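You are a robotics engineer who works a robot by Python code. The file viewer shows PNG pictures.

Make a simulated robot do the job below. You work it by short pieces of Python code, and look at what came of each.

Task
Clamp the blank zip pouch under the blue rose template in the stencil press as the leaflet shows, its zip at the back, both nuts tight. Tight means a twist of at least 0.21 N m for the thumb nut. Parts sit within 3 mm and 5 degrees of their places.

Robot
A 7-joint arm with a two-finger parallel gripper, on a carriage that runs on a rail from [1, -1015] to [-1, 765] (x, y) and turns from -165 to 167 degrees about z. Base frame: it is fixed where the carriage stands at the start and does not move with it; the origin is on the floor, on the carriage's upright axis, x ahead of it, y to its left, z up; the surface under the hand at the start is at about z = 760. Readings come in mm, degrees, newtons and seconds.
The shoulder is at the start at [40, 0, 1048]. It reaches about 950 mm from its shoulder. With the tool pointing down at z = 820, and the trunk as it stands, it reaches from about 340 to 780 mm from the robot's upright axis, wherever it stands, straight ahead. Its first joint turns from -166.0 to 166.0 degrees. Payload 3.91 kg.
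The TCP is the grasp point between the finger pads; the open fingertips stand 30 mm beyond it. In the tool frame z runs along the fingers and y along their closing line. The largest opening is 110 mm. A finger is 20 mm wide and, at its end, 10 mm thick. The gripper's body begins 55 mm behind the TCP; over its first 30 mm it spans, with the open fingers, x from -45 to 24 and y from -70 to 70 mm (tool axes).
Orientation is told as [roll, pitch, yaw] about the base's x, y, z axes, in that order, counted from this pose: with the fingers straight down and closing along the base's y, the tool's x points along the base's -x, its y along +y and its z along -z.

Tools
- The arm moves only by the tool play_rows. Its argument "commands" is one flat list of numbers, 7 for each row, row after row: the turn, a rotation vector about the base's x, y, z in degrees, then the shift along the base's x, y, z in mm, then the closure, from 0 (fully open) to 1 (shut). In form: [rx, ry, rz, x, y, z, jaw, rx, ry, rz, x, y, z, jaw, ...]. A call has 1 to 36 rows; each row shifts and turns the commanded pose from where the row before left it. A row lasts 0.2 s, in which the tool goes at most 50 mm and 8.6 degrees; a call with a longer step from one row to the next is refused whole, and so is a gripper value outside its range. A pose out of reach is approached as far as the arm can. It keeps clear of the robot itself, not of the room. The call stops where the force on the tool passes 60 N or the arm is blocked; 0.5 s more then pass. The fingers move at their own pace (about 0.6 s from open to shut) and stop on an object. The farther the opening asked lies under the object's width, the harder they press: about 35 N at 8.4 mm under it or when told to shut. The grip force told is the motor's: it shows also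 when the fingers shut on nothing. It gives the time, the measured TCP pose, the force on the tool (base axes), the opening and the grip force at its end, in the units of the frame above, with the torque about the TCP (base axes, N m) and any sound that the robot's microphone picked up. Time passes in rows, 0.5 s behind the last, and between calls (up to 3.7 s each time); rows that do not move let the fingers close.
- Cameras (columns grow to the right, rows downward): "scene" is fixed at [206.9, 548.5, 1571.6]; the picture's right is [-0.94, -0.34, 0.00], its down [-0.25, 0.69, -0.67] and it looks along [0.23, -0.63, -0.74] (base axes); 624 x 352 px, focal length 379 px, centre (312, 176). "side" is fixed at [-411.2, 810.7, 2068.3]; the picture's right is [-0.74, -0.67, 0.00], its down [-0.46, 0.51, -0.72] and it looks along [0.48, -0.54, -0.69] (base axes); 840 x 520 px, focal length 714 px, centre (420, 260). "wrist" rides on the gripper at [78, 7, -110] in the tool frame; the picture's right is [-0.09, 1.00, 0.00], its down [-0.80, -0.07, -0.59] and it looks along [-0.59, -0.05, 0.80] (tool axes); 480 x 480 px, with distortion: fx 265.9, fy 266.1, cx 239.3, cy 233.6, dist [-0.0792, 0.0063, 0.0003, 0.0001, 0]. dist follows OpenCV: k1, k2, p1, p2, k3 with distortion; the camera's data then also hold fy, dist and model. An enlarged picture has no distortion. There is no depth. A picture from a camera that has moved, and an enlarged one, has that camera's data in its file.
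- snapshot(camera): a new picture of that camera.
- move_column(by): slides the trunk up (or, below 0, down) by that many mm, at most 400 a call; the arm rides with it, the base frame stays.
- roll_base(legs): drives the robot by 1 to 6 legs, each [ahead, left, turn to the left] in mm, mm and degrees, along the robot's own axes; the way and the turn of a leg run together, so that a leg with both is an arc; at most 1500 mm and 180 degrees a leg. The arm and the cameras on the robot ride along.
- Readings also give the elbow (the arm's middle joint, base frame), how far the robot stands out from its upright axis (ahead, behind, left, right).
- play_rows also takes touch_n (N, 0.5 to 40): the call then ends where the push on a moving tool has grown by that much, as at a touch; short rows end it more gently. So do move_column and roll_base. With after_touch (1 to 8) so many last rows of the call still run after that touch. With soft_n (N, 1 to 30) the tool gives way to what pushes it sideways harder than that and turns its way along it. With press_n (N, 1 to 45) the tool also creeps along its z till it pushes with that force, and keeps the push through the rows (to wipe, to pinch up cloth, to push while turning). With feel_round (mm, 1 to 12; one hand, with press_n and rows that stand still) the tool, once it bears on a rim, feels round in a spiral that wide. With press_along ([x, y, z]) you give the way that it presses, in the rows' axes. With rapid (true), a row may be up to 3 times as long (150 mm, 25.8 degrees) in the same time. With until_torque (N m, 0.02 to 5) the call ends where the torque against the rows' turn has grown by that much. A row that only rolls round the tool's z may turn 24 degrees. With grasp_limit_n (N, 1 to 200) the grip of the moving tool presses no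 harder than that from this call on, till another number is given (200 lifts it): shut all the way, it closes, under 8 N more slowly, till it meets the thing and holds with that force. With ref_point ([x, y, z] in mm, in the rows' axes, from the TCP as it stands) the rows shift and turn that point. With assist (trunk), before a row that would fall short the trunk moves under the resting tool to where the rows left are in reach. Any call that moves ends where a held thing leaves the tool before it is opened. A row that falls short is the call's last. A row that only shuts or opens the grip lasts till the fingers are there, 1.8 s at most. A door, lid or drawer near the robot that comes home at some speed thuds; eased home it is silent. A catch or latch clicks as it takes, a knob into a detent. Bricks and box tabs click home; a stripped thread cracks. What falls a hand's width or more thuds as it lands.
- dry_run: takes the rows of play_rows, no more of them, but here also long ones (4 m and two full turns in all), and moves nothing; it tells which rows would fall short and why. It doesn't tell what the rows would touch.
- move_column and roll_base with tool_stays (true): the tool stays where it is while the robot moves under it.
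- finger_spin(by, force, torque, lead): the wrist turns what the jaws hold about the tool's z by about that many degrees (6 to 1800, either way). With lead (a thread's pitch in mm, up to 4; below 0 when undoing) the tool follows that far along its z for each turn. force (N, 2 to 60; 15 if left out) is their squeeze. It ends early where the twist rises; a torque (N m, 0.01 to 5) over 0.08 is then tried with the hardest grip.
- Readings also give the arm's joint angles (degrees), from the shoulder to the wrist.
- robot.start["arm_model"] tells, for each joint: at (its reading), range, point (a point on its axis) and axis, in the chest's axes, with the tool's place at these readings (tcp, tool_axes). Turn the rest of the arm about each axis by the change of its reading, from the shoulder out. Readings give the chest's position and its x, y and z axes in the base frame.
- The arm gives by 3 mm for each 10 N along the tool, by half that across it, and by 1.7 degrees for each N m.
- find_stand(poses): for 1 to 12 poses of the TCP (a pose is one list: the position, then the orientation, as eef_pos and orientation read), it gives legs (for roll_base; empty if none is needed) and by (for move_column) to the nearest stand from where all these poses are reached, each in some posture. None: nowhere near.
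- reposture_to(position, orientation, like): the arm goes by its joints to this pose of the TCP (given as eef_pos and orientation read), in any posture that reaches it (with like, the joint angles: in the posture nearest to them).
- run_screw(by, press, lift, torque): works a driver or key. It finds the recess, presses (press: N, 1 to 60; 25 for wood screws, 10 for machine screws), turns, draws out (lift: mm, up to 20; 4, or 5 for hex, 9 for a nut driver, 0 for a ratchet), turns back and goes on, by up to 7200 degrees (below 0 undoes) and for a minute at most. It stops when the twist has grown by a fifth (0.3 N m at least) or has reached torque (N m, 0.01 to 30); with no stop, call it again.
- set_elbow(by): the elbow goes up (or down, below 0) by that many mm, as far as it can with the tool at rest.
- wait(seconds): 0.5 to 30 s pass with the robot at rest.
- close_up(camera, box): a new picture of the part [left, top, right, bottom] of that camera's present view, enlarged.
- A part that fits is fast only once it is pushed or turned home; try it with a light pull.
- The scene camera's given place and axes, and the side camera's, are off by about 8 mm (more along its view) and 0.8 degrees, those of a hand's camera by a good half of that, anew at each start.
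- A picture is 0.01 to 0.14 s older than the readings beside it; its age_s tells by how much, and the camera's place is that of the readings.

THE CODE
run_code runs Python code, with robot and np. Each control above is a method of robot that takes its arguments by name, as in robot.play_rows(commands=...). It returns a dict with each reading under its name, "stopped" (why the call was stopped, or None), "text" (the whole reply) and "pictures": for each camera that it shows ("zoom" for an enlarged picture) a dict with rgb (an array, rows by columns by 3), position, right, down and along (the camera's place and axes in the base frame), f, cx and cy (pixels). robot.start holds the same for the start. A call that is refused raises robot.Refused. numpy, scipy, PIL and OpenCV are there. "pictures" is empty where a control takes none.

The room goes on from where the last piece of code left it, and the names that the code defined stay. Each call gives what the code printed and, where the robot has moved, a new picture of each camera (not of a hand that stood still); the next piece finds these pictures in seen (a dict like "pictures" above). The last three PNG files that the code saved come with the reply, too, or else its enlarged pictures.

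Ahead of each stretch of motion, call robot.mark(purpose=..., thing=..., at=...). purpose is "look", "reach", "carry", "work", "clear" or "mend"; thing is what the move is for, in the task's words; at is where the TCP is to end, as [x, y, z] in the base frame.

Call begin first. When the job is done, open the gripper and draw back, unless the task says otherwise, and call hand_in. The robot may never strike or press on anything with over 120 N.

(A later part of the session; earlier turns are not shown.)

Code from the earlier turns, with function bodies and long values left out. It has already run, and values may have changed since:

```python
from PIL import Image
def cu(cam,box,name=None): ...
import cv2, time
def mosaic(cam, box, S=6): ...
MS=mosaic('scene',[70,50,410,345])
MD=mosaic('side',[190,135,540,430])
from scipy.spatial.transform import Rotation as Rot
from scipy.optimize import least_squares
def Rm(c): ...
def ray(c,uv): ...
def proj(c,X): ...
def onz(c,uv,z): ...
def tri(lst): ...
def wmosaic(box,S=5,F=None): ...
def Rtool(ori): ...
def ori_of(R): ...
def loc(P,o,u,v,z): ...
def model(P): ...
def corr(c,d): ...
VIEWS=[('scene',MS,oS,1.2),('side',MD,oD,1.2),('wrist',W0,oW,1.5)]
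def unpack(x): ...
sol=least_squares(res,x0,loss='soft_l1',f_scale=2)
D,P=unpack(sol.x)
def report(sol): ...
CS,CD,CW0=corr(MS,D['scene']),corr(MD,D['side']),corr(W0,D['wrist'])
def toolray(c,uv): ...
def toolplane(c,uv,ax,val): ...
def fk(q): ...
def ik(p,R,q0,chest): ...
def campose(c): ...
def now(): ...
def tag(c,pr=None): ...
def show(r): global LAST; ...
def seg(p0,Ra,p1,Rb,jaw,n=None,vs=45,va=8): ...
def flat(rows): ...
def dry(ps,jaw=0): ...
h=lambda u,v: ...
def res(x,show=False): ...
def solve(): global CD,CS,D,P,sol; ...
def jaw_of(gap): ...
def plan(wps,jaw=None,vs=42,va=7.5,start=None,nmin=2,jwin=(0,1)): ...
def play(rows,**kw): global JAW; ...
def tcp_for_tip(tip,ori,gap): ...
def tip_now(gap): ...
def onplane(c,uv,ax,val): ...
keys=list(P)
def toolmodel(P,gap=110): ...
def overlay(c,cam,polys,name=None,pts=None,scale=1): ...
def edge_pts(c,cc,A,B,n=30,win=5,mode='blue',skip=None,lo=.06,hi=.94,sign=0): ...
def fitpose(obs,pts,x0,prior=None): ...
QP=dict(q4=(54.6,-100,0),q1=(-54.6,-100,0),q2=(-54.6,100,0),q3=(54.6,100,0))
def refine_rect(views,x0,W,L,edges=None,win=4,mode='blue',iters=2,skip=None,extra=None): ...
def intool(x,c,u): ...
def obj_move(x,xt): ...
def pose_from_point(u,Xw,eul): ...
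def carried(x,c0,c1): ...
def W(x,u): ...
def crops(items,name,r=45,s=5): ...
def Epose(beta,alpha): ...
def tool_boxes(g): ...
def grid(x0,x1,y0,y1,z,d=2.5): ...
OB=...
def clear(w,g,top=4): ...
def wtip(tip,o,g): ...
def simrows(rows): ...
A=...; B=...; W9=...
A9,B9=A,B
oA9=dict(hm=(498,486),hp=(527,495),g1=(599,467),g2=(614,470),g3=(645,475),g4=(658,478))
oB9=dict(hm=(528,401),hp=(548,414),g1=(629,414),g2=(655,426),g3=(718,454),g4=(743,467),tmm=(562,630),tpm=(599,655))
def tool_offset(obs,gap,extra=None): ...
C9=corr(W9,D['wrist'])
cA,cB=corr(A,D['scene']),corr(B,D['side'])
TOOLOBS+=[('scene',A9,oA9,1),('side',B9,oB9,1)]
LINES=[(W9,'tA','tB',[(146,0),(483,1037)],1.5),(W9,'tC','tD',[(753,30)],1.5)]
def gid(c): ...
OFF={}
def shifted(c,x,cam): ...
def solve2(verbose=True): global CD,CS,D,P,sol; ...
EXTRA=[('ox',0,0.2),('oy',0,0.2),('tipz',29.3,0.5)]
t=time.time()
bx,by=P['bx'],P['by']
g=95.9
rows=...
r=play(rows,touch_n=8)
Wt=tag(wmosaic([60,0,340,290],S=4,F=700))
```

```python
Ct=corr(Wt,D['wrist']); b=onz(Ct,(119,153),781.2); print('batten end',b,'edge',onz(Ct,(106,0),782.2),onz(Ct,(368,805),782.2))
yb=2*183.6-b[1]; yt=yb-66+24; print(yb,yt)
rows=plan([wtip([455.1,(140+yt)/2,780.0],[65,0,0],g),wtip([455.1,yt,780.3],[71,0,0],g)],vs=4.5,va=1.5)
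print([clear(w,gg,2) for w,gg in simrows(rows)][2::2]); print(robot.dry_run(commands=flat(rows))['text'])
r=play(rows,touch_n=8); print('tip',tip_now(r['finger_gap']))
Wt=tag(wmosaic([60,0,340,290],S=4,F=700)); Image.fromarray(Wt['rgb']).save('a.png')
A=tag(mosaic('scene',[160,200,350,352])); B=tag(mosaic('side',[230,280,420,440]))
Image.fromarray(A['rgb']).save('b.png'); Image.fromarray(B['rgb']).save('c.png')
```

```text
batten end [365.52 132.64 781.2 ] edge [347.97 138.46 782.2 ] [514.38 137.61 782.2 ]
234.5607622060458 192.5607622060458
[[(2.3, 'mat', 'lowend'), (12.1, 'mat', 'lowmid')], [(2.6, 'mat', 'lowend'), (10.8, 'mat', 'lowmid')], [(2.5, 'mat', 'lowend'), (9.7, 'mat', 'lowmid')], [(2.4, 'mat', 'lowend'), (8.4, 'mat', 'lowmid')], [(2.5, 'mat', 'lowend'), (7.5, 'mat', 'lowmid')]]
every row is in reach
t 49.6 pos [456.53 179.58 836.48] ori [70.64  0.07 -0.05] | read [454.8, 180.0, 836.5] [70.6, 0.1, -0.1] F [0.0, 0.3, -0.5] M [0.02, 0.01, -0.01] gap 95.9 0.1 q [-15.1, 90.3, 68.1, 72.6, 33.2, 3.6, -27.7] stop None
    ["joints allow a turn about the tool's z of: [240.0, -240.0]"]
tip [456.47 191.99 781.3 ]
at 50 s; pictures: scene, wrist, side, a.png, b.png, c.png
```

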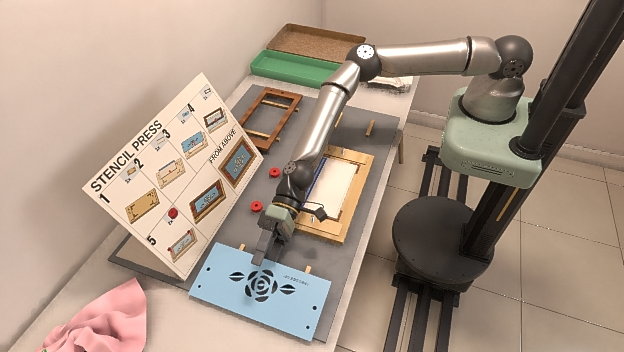

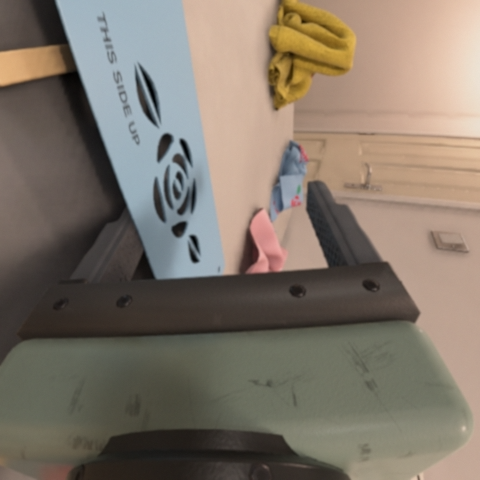

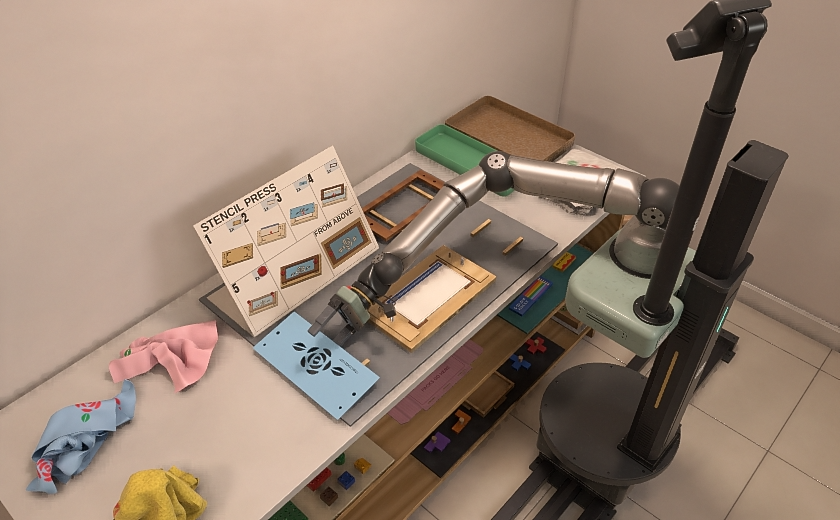

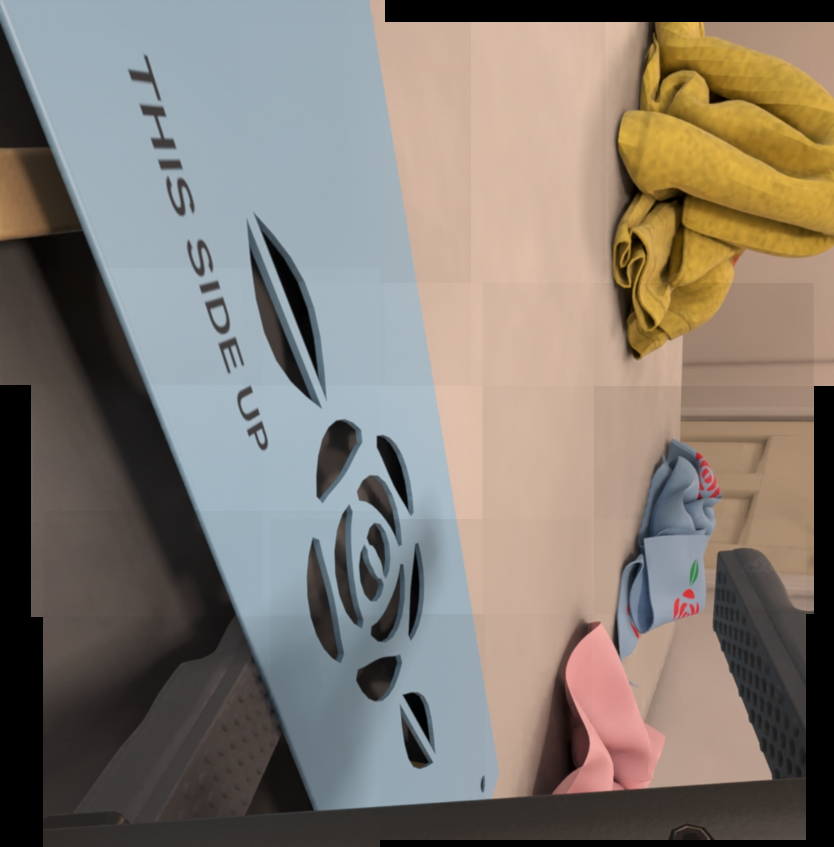

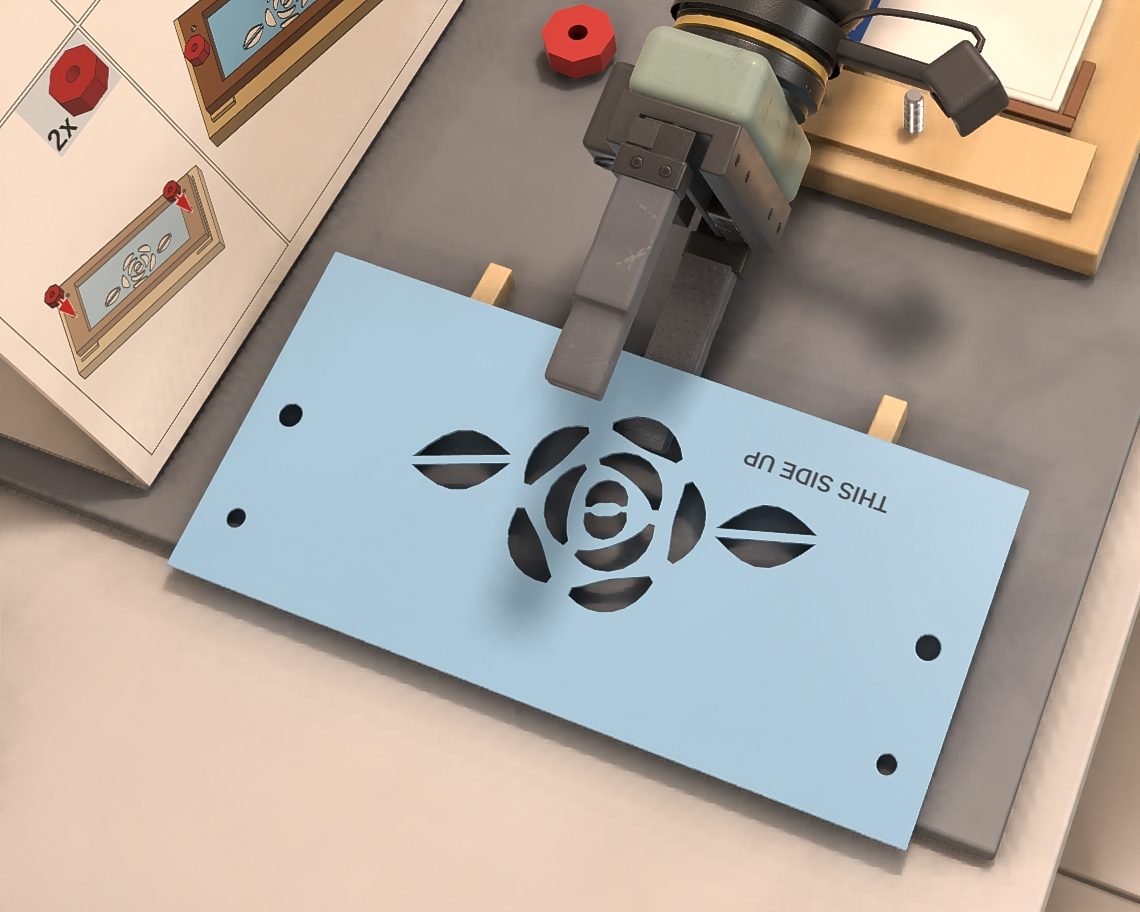

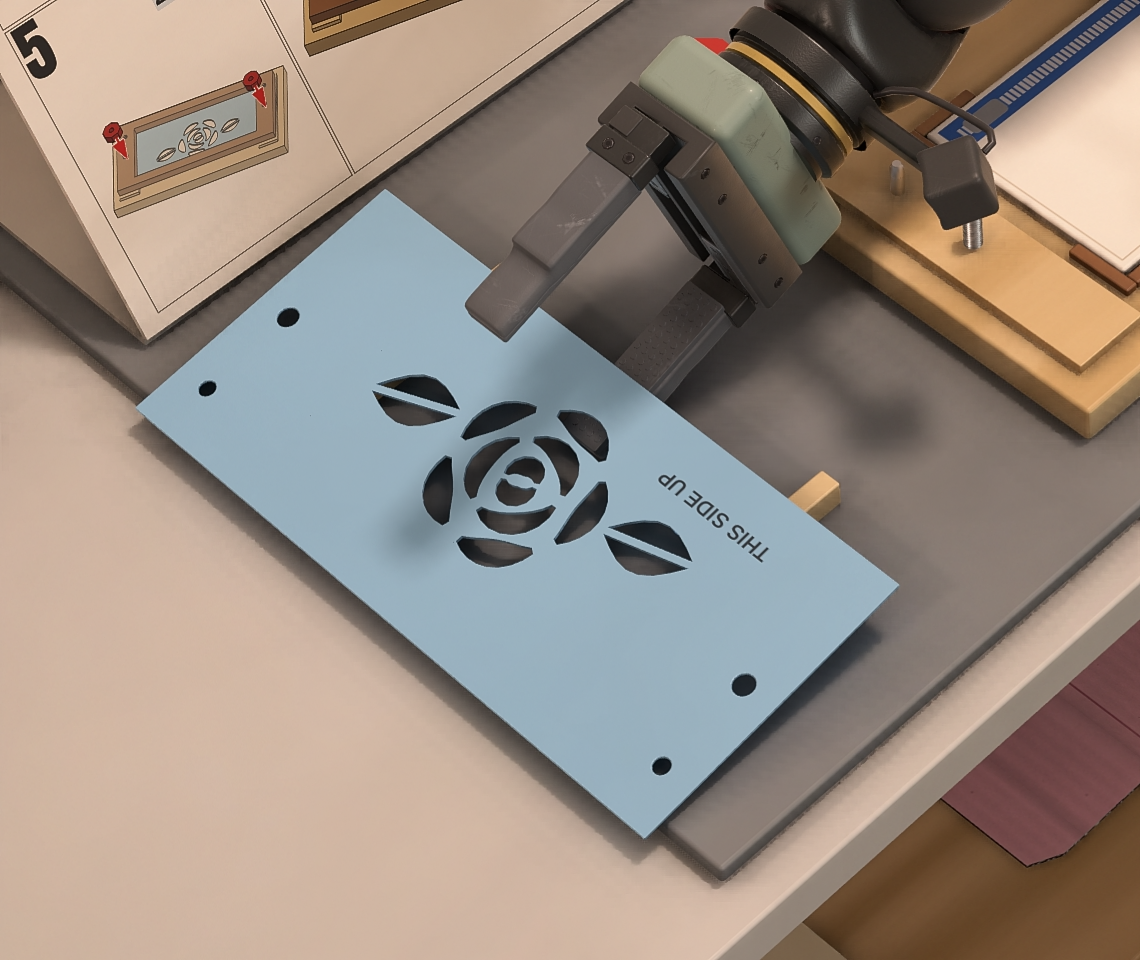

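```python
TP=dict(tD=(66,-146,0),tA=(-66,-146,0),tB=(-66,146,0),tC=(66,146,0),thBf=(0,-130,0),thBn=(0,130,0),thSf=(42,-130,0),thSn=(42,130,0))
cA,cB=corr(A,D['scene']),corr(B,D['side'])
xt,e=fitpose([(cA,dict(tA=(336,252),tB=(1029,492),tC=(906,850),tD=(167,562),thBf=(291,415),thSf=(235,517),thBn=(928,647),thSn=(886,764))),(cB,dict(tA=(386,189),tB=(900,586),tC=(646,839),tD=(136,408),thBf=(288,317),thSf=(207,388),thBn=(744,684),thSn=(661,765)))],TP,[454,234,781,0,13,90]); print(xt,np.abs(e).max(),intool(xt,A,[-66,0,0]))
A['gap']=B['gap']=95.9
TOOLOBS+=[('scene',A,dict(hm=(637,162),hp=(665,171),g1=(738,160),g2=(748,176),g3=(770,213),g4=(779,228)),1),('side',B,dict(hm=(608,144),hp=(629,157),g1=(706,173),g2=(723,198),g3=(763,258),g4=(779,282)),1)]
if intool(xt,A,[-66,0,0])[2]<10:
    rows=[[-3,0,0,0,0,0.5,1.0],[-3,0,0,0,0,0,1.0],[-2.5,0,0,0,0,-1,1.0],[0,0,0,0,0,0,1.0]]
    play(rows)
    Wt=tag(wmosaic([120,0,340,290],S=4,F=800)); Image.fromarray(Wt['rgb']).save('a.png')
    A=tag(mosaic('scene',[160,200,350,352])); B=tag(mosaic('side',[230,280,420,440]))
    Image.fromarray(A['rgb']).save('b.png'); Image.fromarray(B['rgb']).save('c.png')
```

```text
[452.92 228.22 781.45  -0.1    8.81  89.92] 1.6881555222278166 [  3.63 -47.89  -0.75]
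t 50.9 pos [455.6  180.57 835.34] ori [62.31 -0.07 -0.02] | read [454.5, 182.6, 835.3] [62.3, -0.2, 0.0] F [-0.2, 0.7, -0.3] M [-0.02, 0.01, -0.01] gap 0.6 34.6 q [-21.5, 79.2, 53.6, 71.3, 38.8, 6.6, -17.6] stop None
    ["joints allow a turn about the tool's z of: [220.0, -250.0]"]
at 51 s; pictures: scene, wrist, side, a.png, b.png, c.png
```

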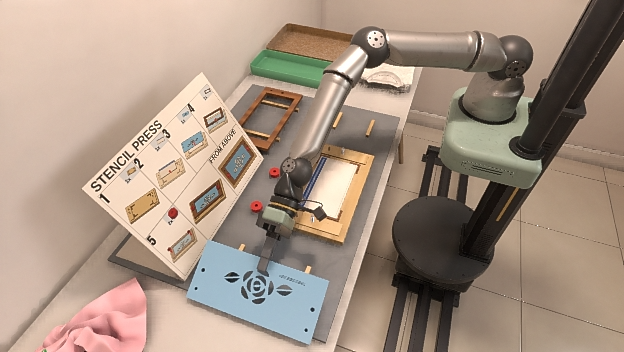

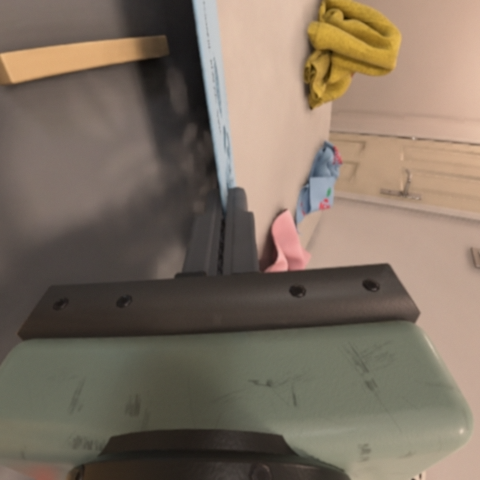

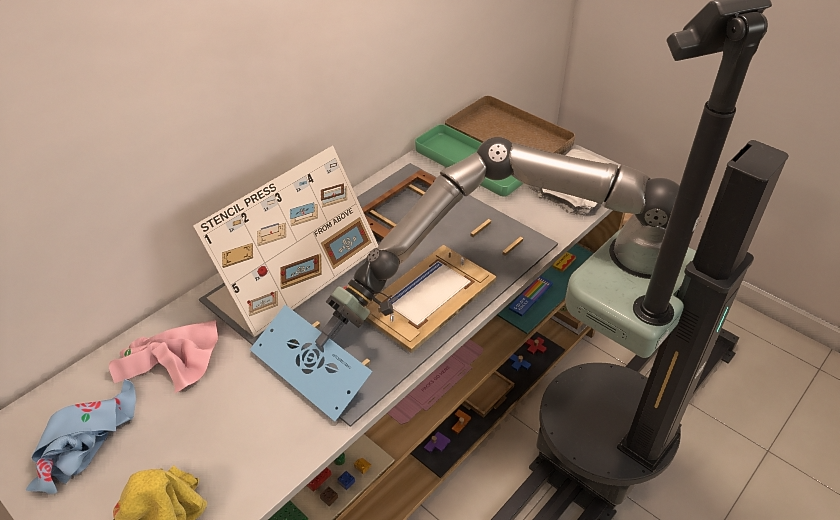

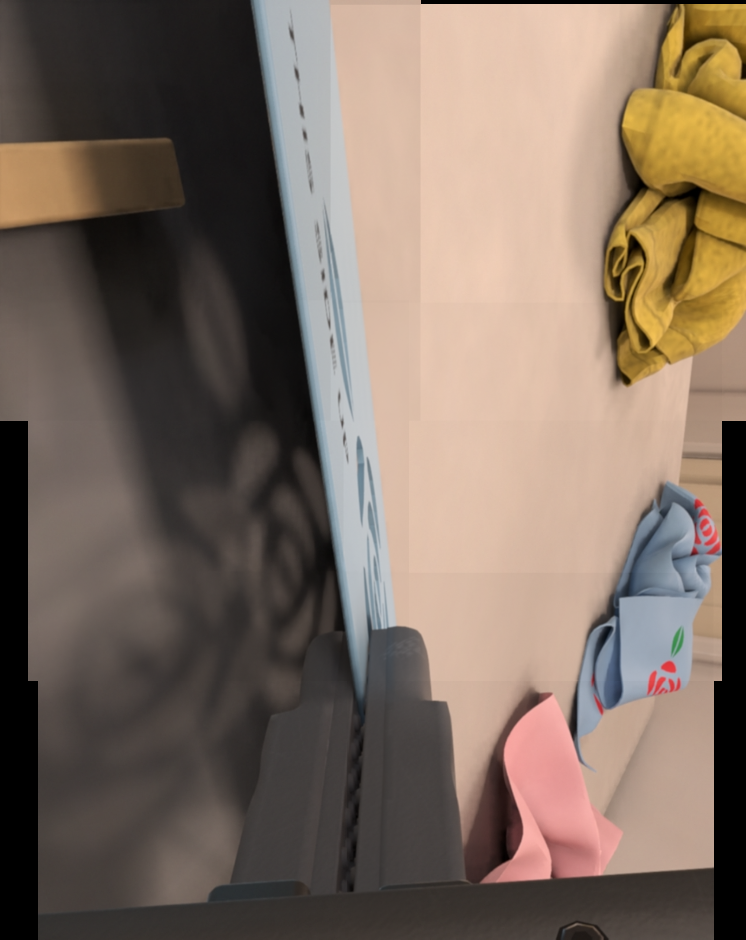

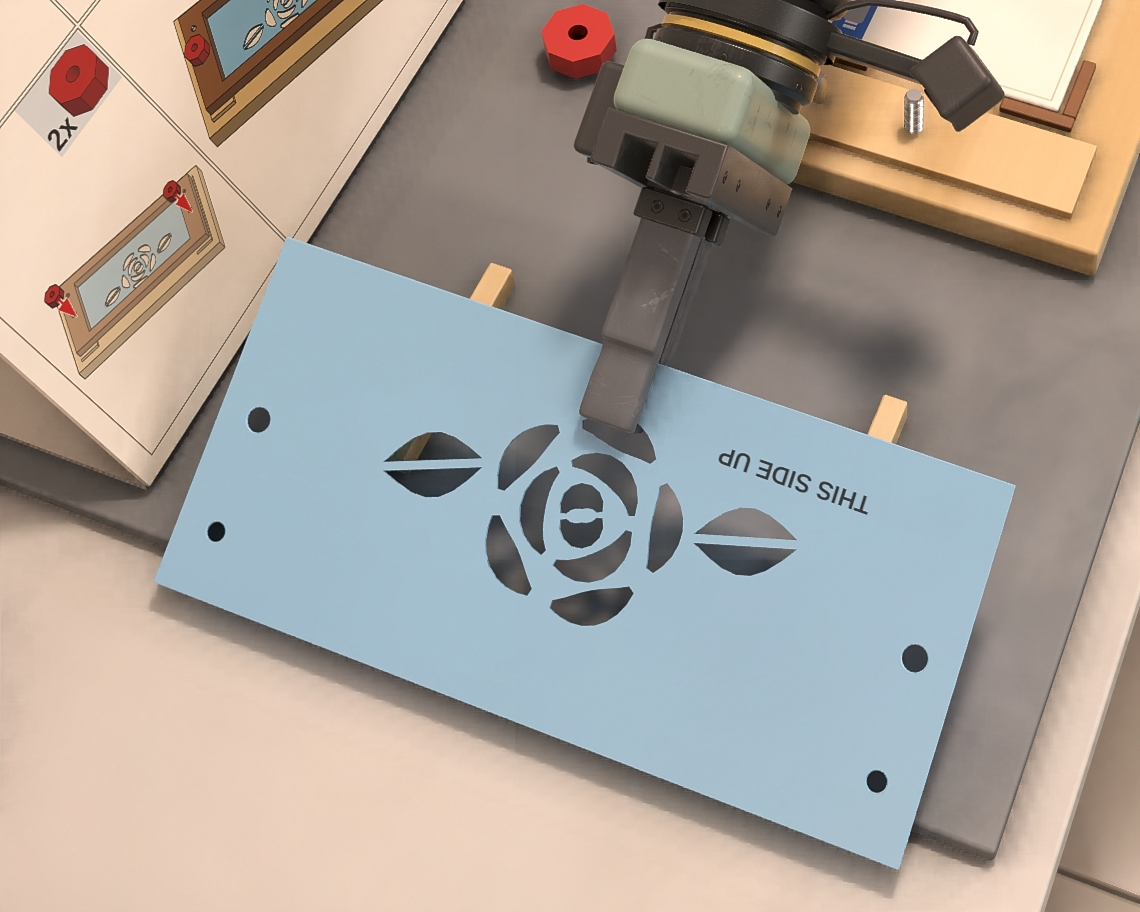

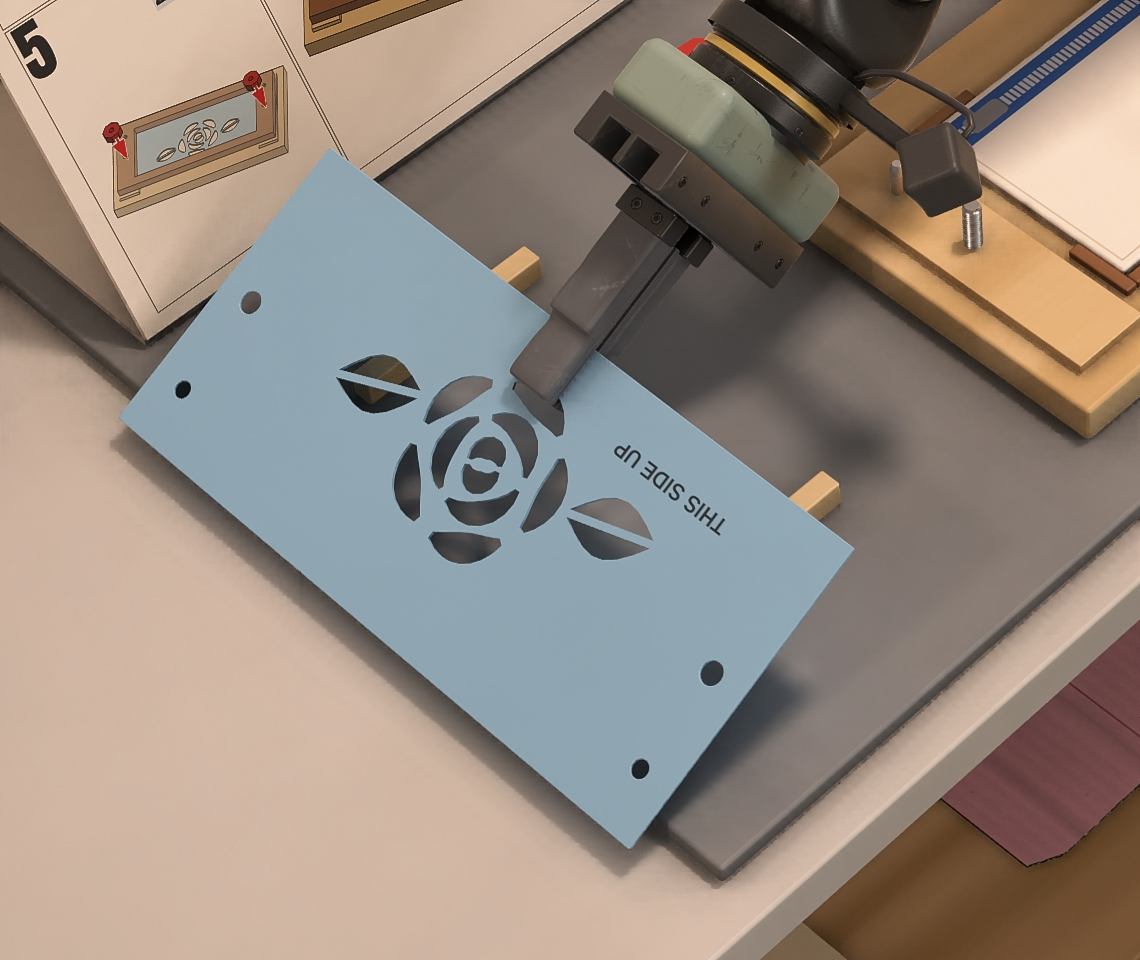

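```python
cA,cB=corr(A,D['scene']),corr(B,D['side'])
xt,e=fitpose([(cA,dict(tA=(287,236),tB=(1016,486),tC=(899,870),tD=(155,580),thBf=(259,419),thSf=(216,531),thBn=(915,658),thSn=(876,781))),(cB,dict(tA=(329,148),tB=(854,548),tC=(631,850),tD=(119,414),thBf=(251,302),thSf=(183,389),thBn=(712,673),thSn=(640,768)))],TP,[454,234,800,0,27,90]); print(xt,np.abs(e).max(),intool(xt,A,[-66,0,0]),intool(xt,A,[66,0,0]))
AT=A
hov=obj_move(xt,[bx,by,823,0,12,0.2]); print(hov)
rows=plan([[452,170,880,66,0,0],[420,10,895,74,0,-42],[hov[0]+4,hov[1]+4,880,78,0,-88],hov],vs=30,va=5.5)
def part_clear(x0,c0,w,W_,L_,th=0):
    x=carried(x0,c0,dict(tcp=w[:3],ori=w[3:])); R=Rot.from_euler('xyz',x[3:],degrees=True).as_matrix(); out=[]
    for on,pts in OB.items():
        q=(pts-x[:3])@R; d=np.maximum(np.array([-W_,-L_,-th])-q,q-np.array([W_,L_,0])); out.append((round(float(np.linalg.norm(np.maximum(d,0),axis=1).min()),1),on))
    return min(out)
S=simrows(rows); cl=[part_clear(xt,AT,w,66,146,1) for w,gg in S]; print(cl); print([clear(w,1,1)[0] for w,gg in S][-4:])
t=robot.dry_run(commands=flat(rows+[[0,0,0,0,0,-20,1],[0,0,0,-35,0,5,.9]]))['text']; print(len(rows),t)
if 'every row' in t and min(c[0] for c in cl)>5:
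    robot.mark(purpose="carry",thing="blue rose template",at=[float(hov[0]),float(hov[1]),float(hov[2]-17)])
    play(rows)
    A=tag(mosaic('scene',[260,115,410,255])); B=tag(mosaic('side',[350,220,520,360]))
    Image.fromarray(A['rgb']).save('a.png'); Image.fromarray(B['rgb']).save('b.png')
    Wt=tag(wmosaic([60,0,340,290],S=4,F=700)); Image.fromarray(Wt['rgb']).save('c.png')
```

```text
[452.82 242.68 803.44  -0.16  28.    90.  ] 3.0613696093178078 [2.78 0.96 3.82] [  2.89   0.26 135.81]
[ 336.05 -109.27  836.55   78.3     0.1   -89.87]
[(27.3, 'mat'), (50.9, 'leaflet'), (52.3, 'leaflet'), (52.0, 'leaflet'), (49.5, 'leaflet'), (46.3, 'leaflet'), (43.6, 'leaflet'), (42.8, 'leaflet'), (44.3, 'leaflet'), (48.3, 'leaflet'), (54.6, 'leaflet'), (64.5, 'leaflet'), (63.4, 'pin'), (60.0, 'pin'), (57.0, 'pin'), (54.4, 'pin'), (52.0, 'pin'), (49.4, 'pin'), (46.2, 'pin'), (20.4, 'pin'), (5.0, 'pin')]
[(59.2, 'base', 'body'), (59.6, 'base', 'body'), (34.4, 'mat', 'body'), (19.4, 'mat', 'body')]
21 every row is in reach
at 51 s; pictures: scene, wrist, side
```

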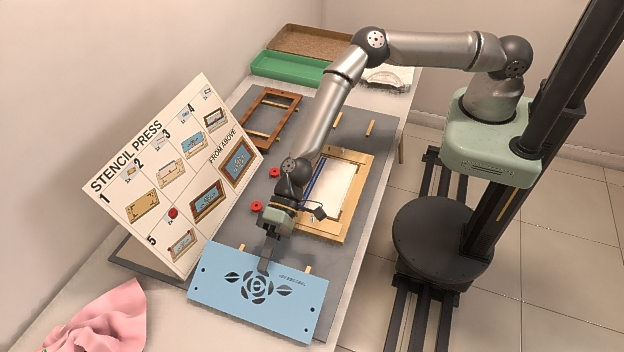

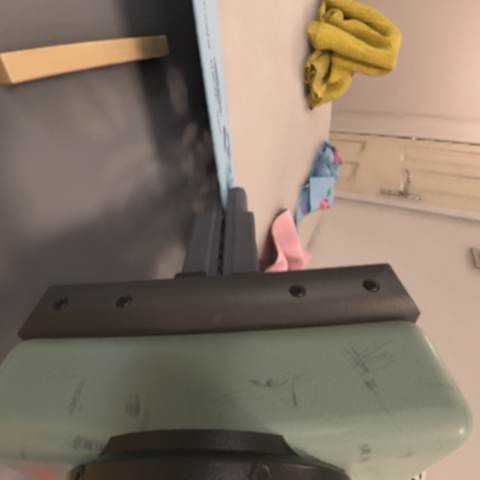

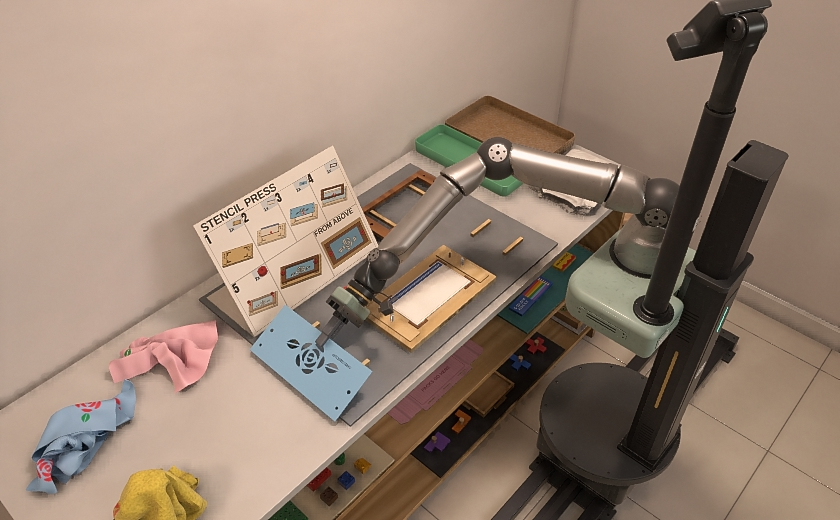

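```python
hov=obj_move(xt,[bx,by+1,825,0,12,0.2]); h1=hov+[0,0,4,0,0,0]
rows=plan([[452,170,880,66,0,0],[420,10,888,74,0,-42],[hov[0]+4,hov[1]+4,868,78,0,-88],h1],vs=30,va=5.5)+[[0,0,0,0,0,-4,1.0]]
t=robot.dry_run(commands=flat(rows))['text']; print(len(rows),t)
if 'every row' in t:
    robot.mark(purpose="carry",thing="blue rose template",at=[float(hov[0]),float(hov[1]),float(hov[2]-19)])
    play(rows)
    A=tag(mosaic('scene',[260,115,410,255])); B=tag(mosaic('side',[350,220,520,360]))
    Image.fromarray(A['rgb']).save('a.png'); Image.fromarray(B['rgb']).save('b.png')
    Wt=tag(wmosaic([60,0,340,290],S=4,F=700)); Image.fromarray(Wt['rgb']).save('c.png')
```

```text
21 every row is in reach
t 57.5 pos [ 334.36 -109.65  839.12] ori [ 78.25   0.06 -89.94] | read [336.0, -107.7, 838.6] [78.3, 0.1, -89.9] F [0.7, -0.3, -0.2] M [0.01, 0.03, 0.03] gap 0.6 35.0 q [-51.5, 58.7, 26.0, 123.3, 65.9, -98.1, 80.4] stop None
    ["joints allow a turn about the tool's z of: [100.0, -260.0]"]
at 57 s; pictures: scene, wrist, side, a.png, b.png, c.png
```

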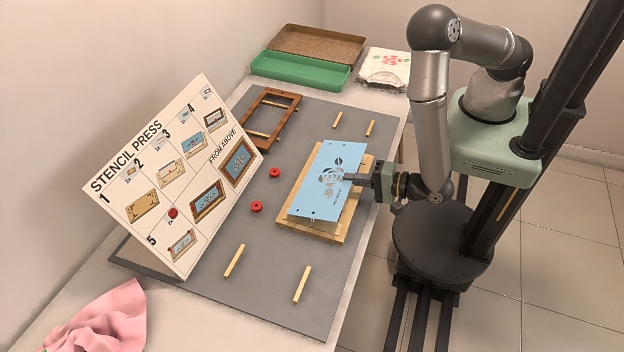

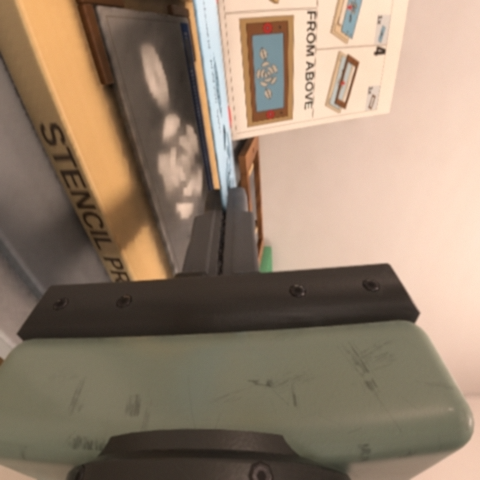

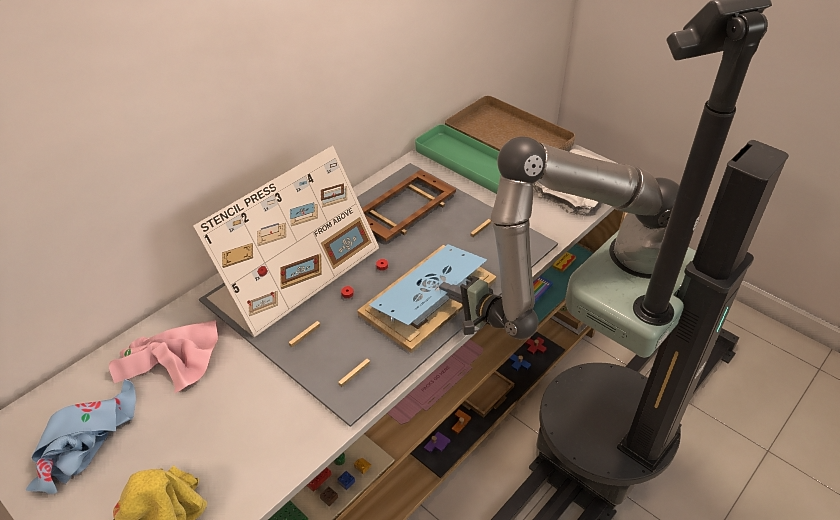

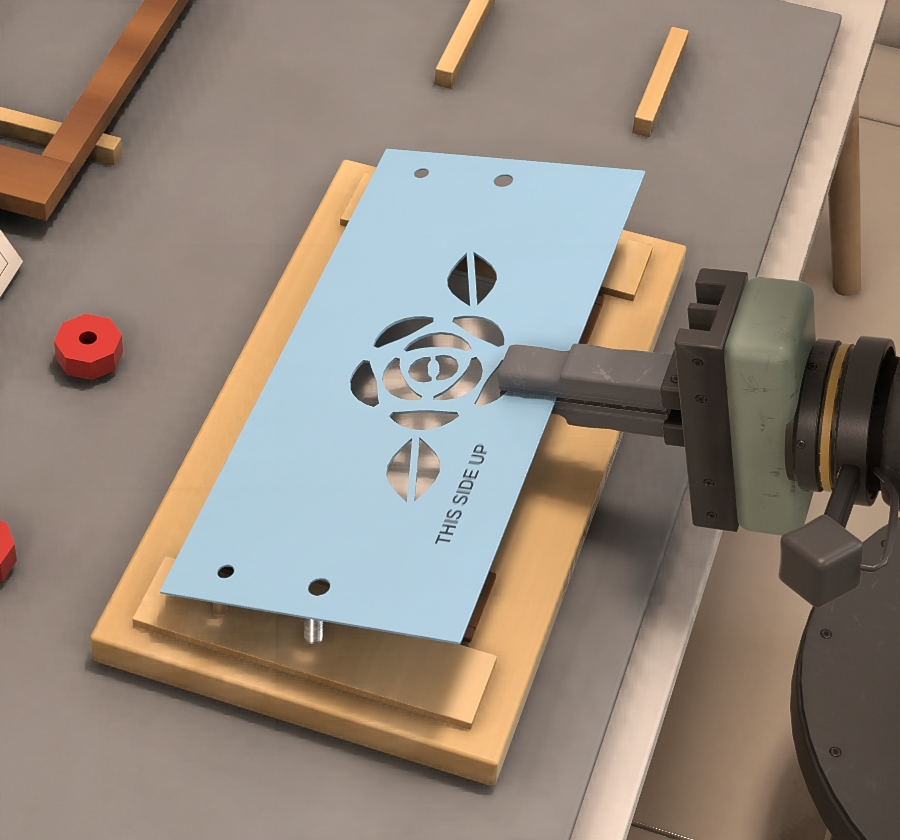

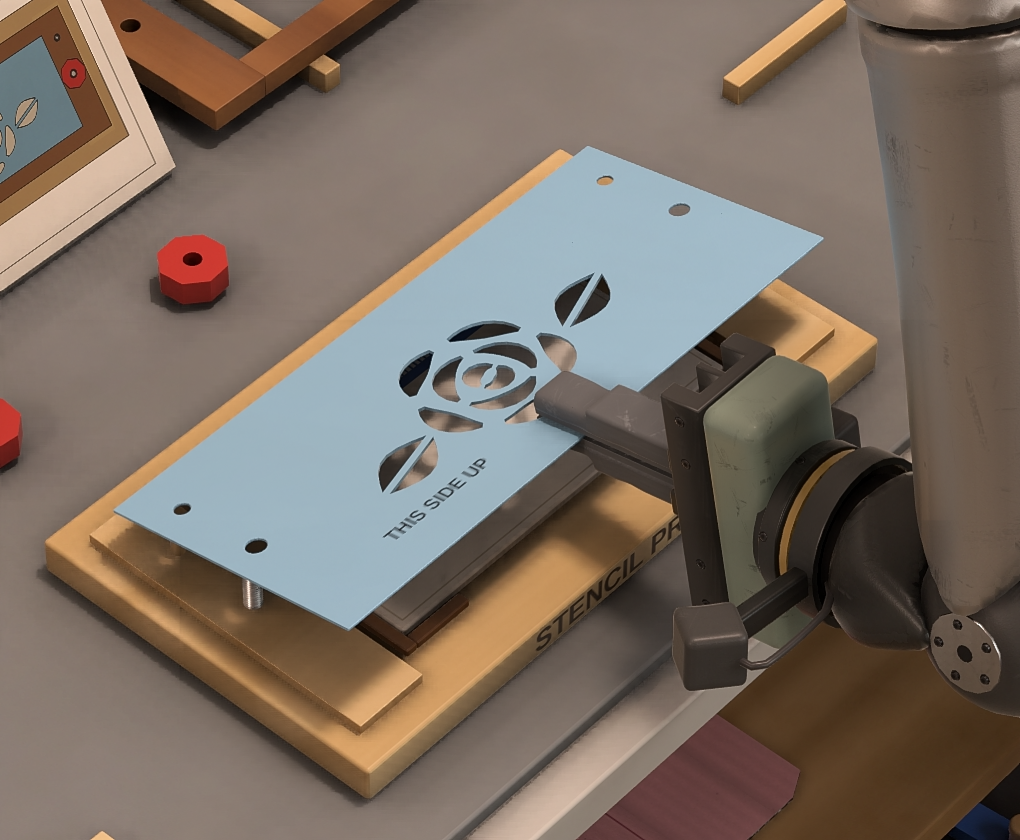

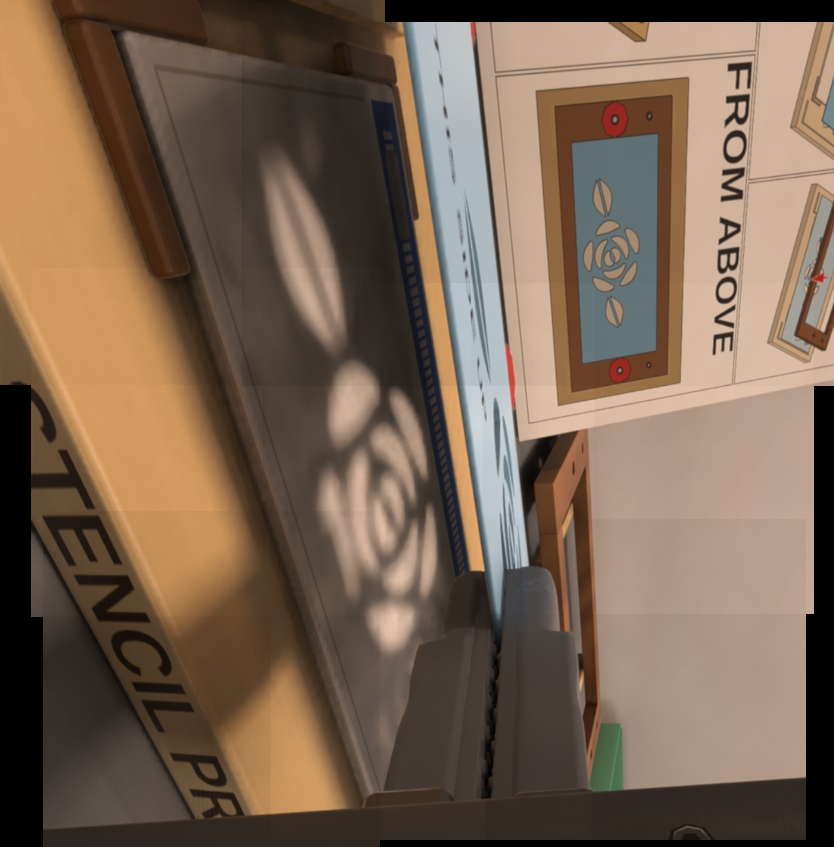

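```python
from scipy import ndimage as ndi
def hole_c(c,uv,r=18):
    u,v=np.round(uv).astype(int); im=c['rgb'][v-r:v+r+1,u-r:u+r+1].astype(float)
    ring=np.median(np.r_[im[0],im[-1],im[:,0],im[:,-1]],0); cen=np.median(im[r-2:r+3,r-2:r+3].reshape(-1,3),0)
    w=((im-ring)@(cen-ring)/((cen-ring)@(cen-ring))).clip(0,1)
    w=cv2.resize(w,None,fx=5,fy=5,interpolation=cv2.INTER_LINEAR)>0.6
    lab,n=ndi.label(w); m=lab==lab[r*5+2,r*5+2]; yy,xx=np.nonzero(m)
    ev=np.sqrt(np.linalg.eigvalsh(np.cov(xx,yy)))*4/5
    return np.array([(xx.mean()+.5)/5-.5+u-r,(yy.mean()+.5)/5-.5+v-r]),ev[1]
HS=('thBf','thBn','thSf','thSn')
def template_pose(A,B,x0):
    obs=[]
    for c,cam in((A,'scene'),(B,'side')):
        cc=corr(c,D[cam]); o={}
        for n in HS:
            Xw=W(x0,TP[n]); o[n],dia=hole_c(c,proj(cc,Xw))
        obs.append((cc,o))
    return fitpose(obs,TP,x0)
cA,cB=corr(A,D['scene']),corr(B,D['side'])
x1,e=fitpose([(cA,dict(tD=(387,149),tA=(645,171),tB=(462,641),tC=(161,591),thSf=(421,173),thBf=(503,180),thSn=(226,571),thBn=(319,586))),(cB,dict(tD=(588,146),tA=(824,237),tB=(351,628),tC=(113,511),thSf=(605,180),thBf=(679,209),thSn=(182,509),thBn=(256,546)))],TP,[404,-105,825,0,12,0]); print(x1,np.abs(e).max())
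x1,e=template_pose(A,B,x1); print(x1,e,'kin',carried(xt,AT,A))
print(template_pose(MS,MD,np.array([453.9,183.9,781,0,0,90.2])))
X=model(P); print({a:X[a] for a in('sR','sL','pR','pL')})
def circ(c,r,n=24): a=np.linspace(0,2*np.pi,n,endpoint=False); return np.array(c)+np.c_[r*np.cos(a),r*np.sin(a),0*a]
def ocrop(c,cam,Xc,polys,r=35,s=6):
    cc=corr(c,D[cam]); u,v=np.round(proj(cc,Xc)).astype(int); d=dict(c); d.update(rgb=np.ascontiguousarray(np.pad(c['rgb'],((r,r),(r,r),(0,0)))[v:v+2*r,u:u+2*r]),cx=c['cx']-u+r,cy=c['cy']-v+r)
    return overlay(d,cam,polys,scale=s)
ims=[[ocrop(c,cam,X[a]-[0,0,9],[circ(X[a],rt),circ([X[a][0],X[a][1],P['bz']+P['rH']],rb)],s=5) for a,rt,rb in(('sR',3,4),('sL',3,4),('pR',1.5,3),('pL',1.5,3))] for c,cam in((MS,'scene'),(MD,'side'))]
Image.fromarray(np.vstack([np.hstack(r) for r in ims])).save('a.png')
```

```text
[ 403.01 -107.58  825.66    0.11   11.91    0.4 ] 1.3397400951542409
[ 403.35 -107.52  825.33   -0.06   11.68    0.27] [ 0.04  0.04 -0.02  0.03  0.03  0.02 -0.01 -0.08 -0.11  0.02  0.01 -0.06  0.03 -0.07  0.03  0.1 ] kin [ 402.84 -106.73  825.5    -0.03   12.05    0.12]
(array([453.76, 184.15, 781.9 ,   0.  ,   0.05,  90.17]), array([ 0.28,  0.03, -0.11, -0.13,  0.36, -0.02, -0.04, -0.13, -0.22, -0.03, -0.18,  0.09, -0.24, -0.06,  0.05,  0.11]))
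{'sR': array([ 404.93, -236.31,  813.48]), 'sL': array([404.12,  23.8 , 813.48]), 'pR': array([ 447.07, -236.18,  807.22]), 'pL': array([446.26,  23.93, 807.22])}
at 57 s; pictures: a.png
```

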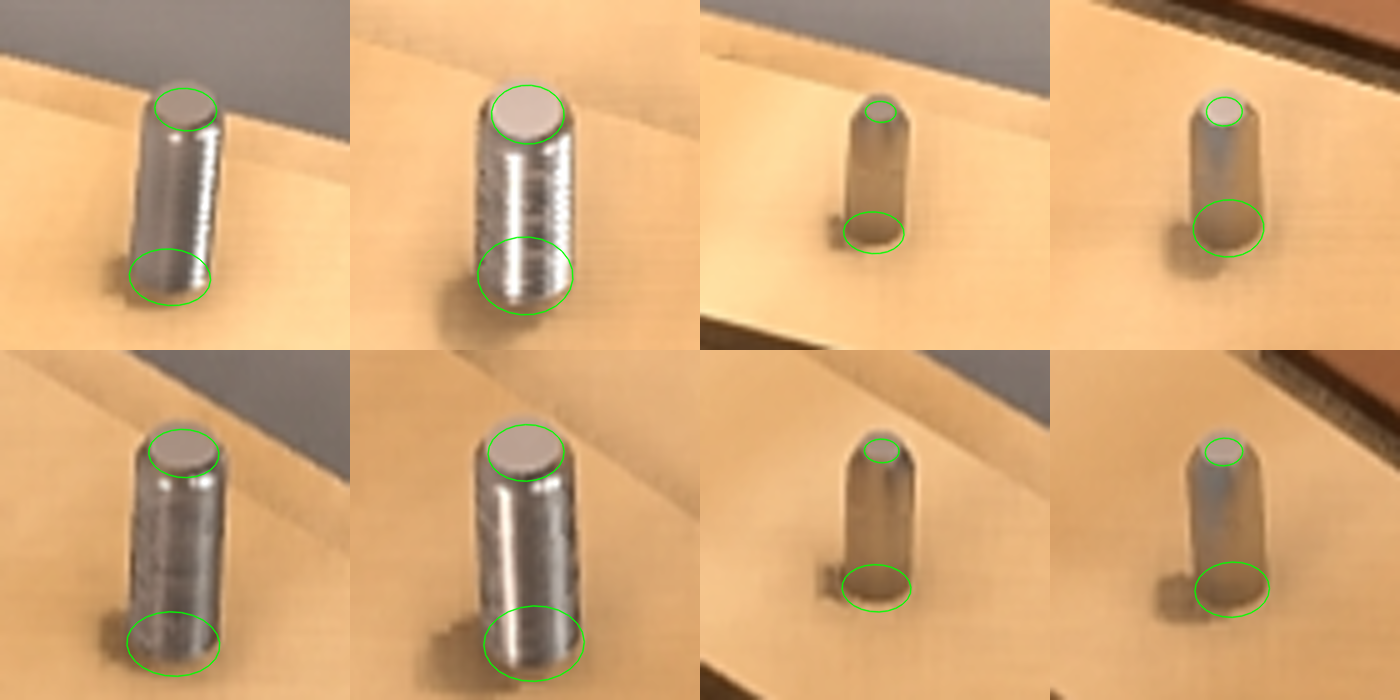

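```python
sR=tri([(CS,proj(CS,X['sR'])+[-0.1,-0.8]),(CD,proj(CD,X['sR'])+[-0.2,-1.0])])[0]; sL=tri([(CS,proj(CS,X['sL'])+[0.1,-1.0]),(CD,proj(CD,X['sL'])+[-0.1,-1.3])])[0]
SC=(sR+sL)/2; SYAW=np.degrees(np.arctan2(sR[0]-sL[0],sL[1]-sR[1])); print(sR,sL,SC,SYAW)
for n in ('thBn','thSn'):
    Xw=W(x1,TP[n]); c_,d_=hole_c(A,proj(cA,Xw)); print(n,'dia',d_*((Xw-cA['position'])@cA['along'])/cA['f'])
w=obj_move(x1,[SC[0]+0.25,SC[1],818,0,9,SYAW]); print(w,clear(w,1,2),clear(w-[0,0,10,0,0,0],1,2))
rows=plan([w],vs=3,va=1)+[[0,0,0,0,0,0,1.0]]
play(rows)
def look_t():
    global A,B,x1
    A0=A; A=tag(mosaic('scene',[275,125,390,235])); B=tag(mosaic('side',[360,235,500,335]))
    xk=carried(x1,A0,A); x1,e=template_pose(A,B,xk); print('kin',xk,'vis',x1,np.abs(e).max())
    print('err R',W(x1,TP['thBf'])-sR,'err L',W(x1,TP['thBn'])-sL)
    crops([(c,cam,W(x1,[18,v,0])) for c,cam in((A,'scene'),(B,'side')) for v in(130,-130)],'a.png',r=75,s=3)
look_t()
```

```text
[ 405.   -236.22  814.08] [404.05  23.91 814.37] [ 404.52 -106.15  814.23] 0.21000779919236723
thBn dia 8.933064895843351
thSn dia 6.828919112010083
[ 335.22 -108.21  828.55   80.93    0.13  -90.  ] [(9.5, 'mat', 'body'), (15.0, 'table', 'body')] [(5.0, 'table', 'body'), (6.4, 'mat', 'body')]
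t 58.8 pos [ 335.85 -107.21  827.97] ori [ 80.99   0.18 -89.89] | read [335.9, -106.4, 828.2] [81.1, 0.2, -89.9] F [1.0, -0.4, -0.5] M [0.01, 0.06, -0.02] gap 0.6 35.0 q [-56.1, 60.5, 21.0, 121.4, 66.9, -97.9, 83.2] stop None
    ["joints allow a turn about the tool's z of: [100.0, -260.0]"]
kin [ 405.41 -105.    817.5     0.05    8.94    0.33] vis [ 404.99 -105.69  817.95    0.09    9.05    0.29] 0.2174093824760348
err R [0.62 0.53 3.68] err L [0.32 0.39 3.78]
at 59 s; pictures: scene, wrist, side, a.png
```

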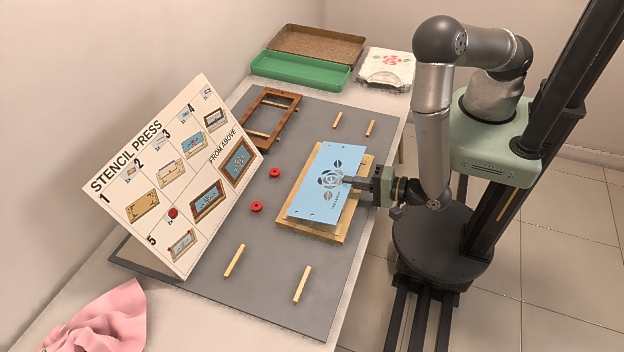

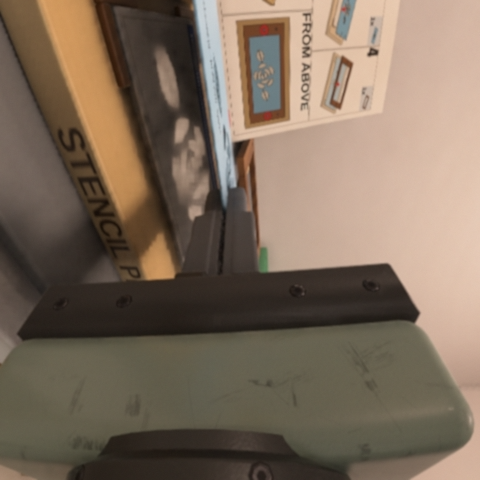

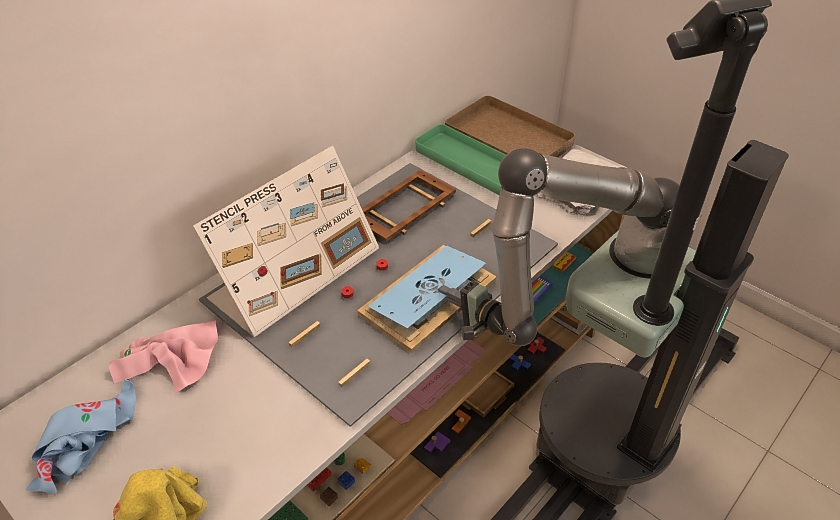

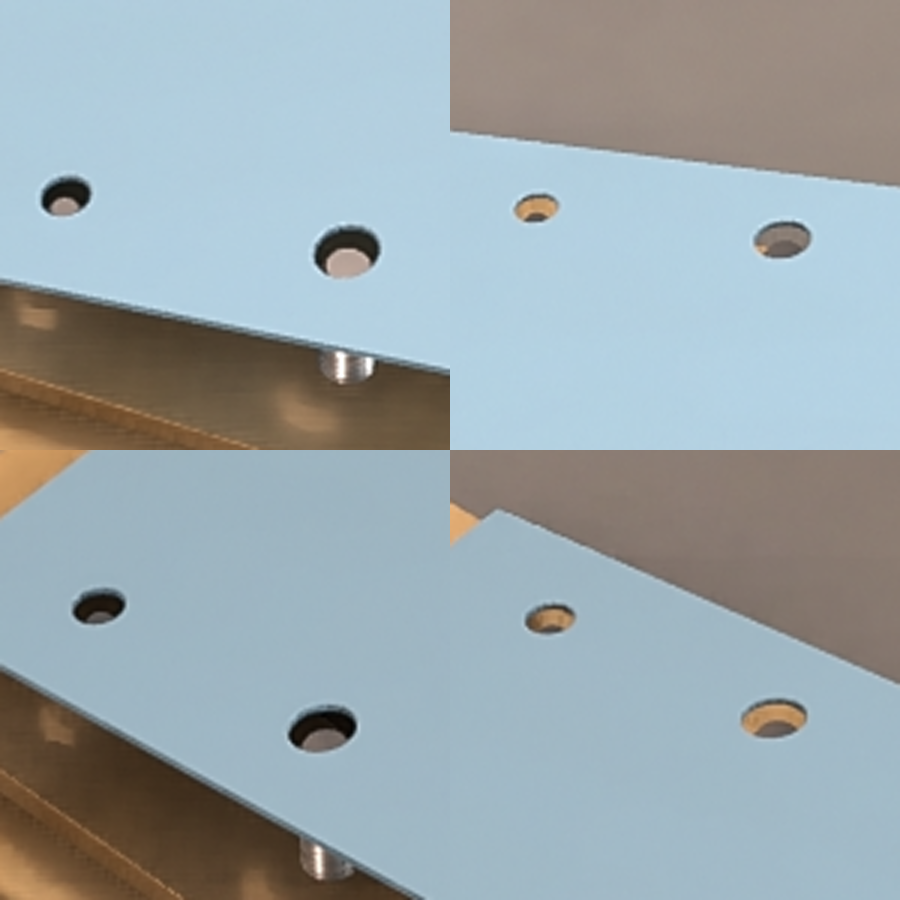

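```python
rows=[[0,0,-0.03,-0.1,-0.2,-1.25,1.0]]*2+[[0,0,0,0,0,-1.25,1.0]]*6
play(rows,touch_n=4)
A0=A; A=tag(mosaic('scene',[275,125,390,235])); B=tag(mosaic('side',[360,235,500,335])); x1=carried(x1,A0,A); print(x1)
crops([(c,cam,W(x1,[18,v,0])) for c,cam in((A,'scene'),(B,'side')) for v in(130,-130)],'a.png',r=75,s=3)
```

```text
t 60.7 pos [ 336.9  -107.74  818.45] ori [ 80.87   0.11 -89.89] | read [336.1, -108.0, 820.5] [81.0, 0.2, -89.9] F [0.5, -0.9, -0.8] M [0.01, 0.06, -0.02] gap 0.6 35.5 q [-56.2, 61.9, 20.7, 120.7, 66.6, -98.1, 83.8] stop None
    ["joints allow a turn about the tool's z of: [90.0, -260.0]"]
[ 406.02 -106.24  808.29    0.02    9.16    0.28]
at 61 s; pictures: scene, wrist, side, a.png
```

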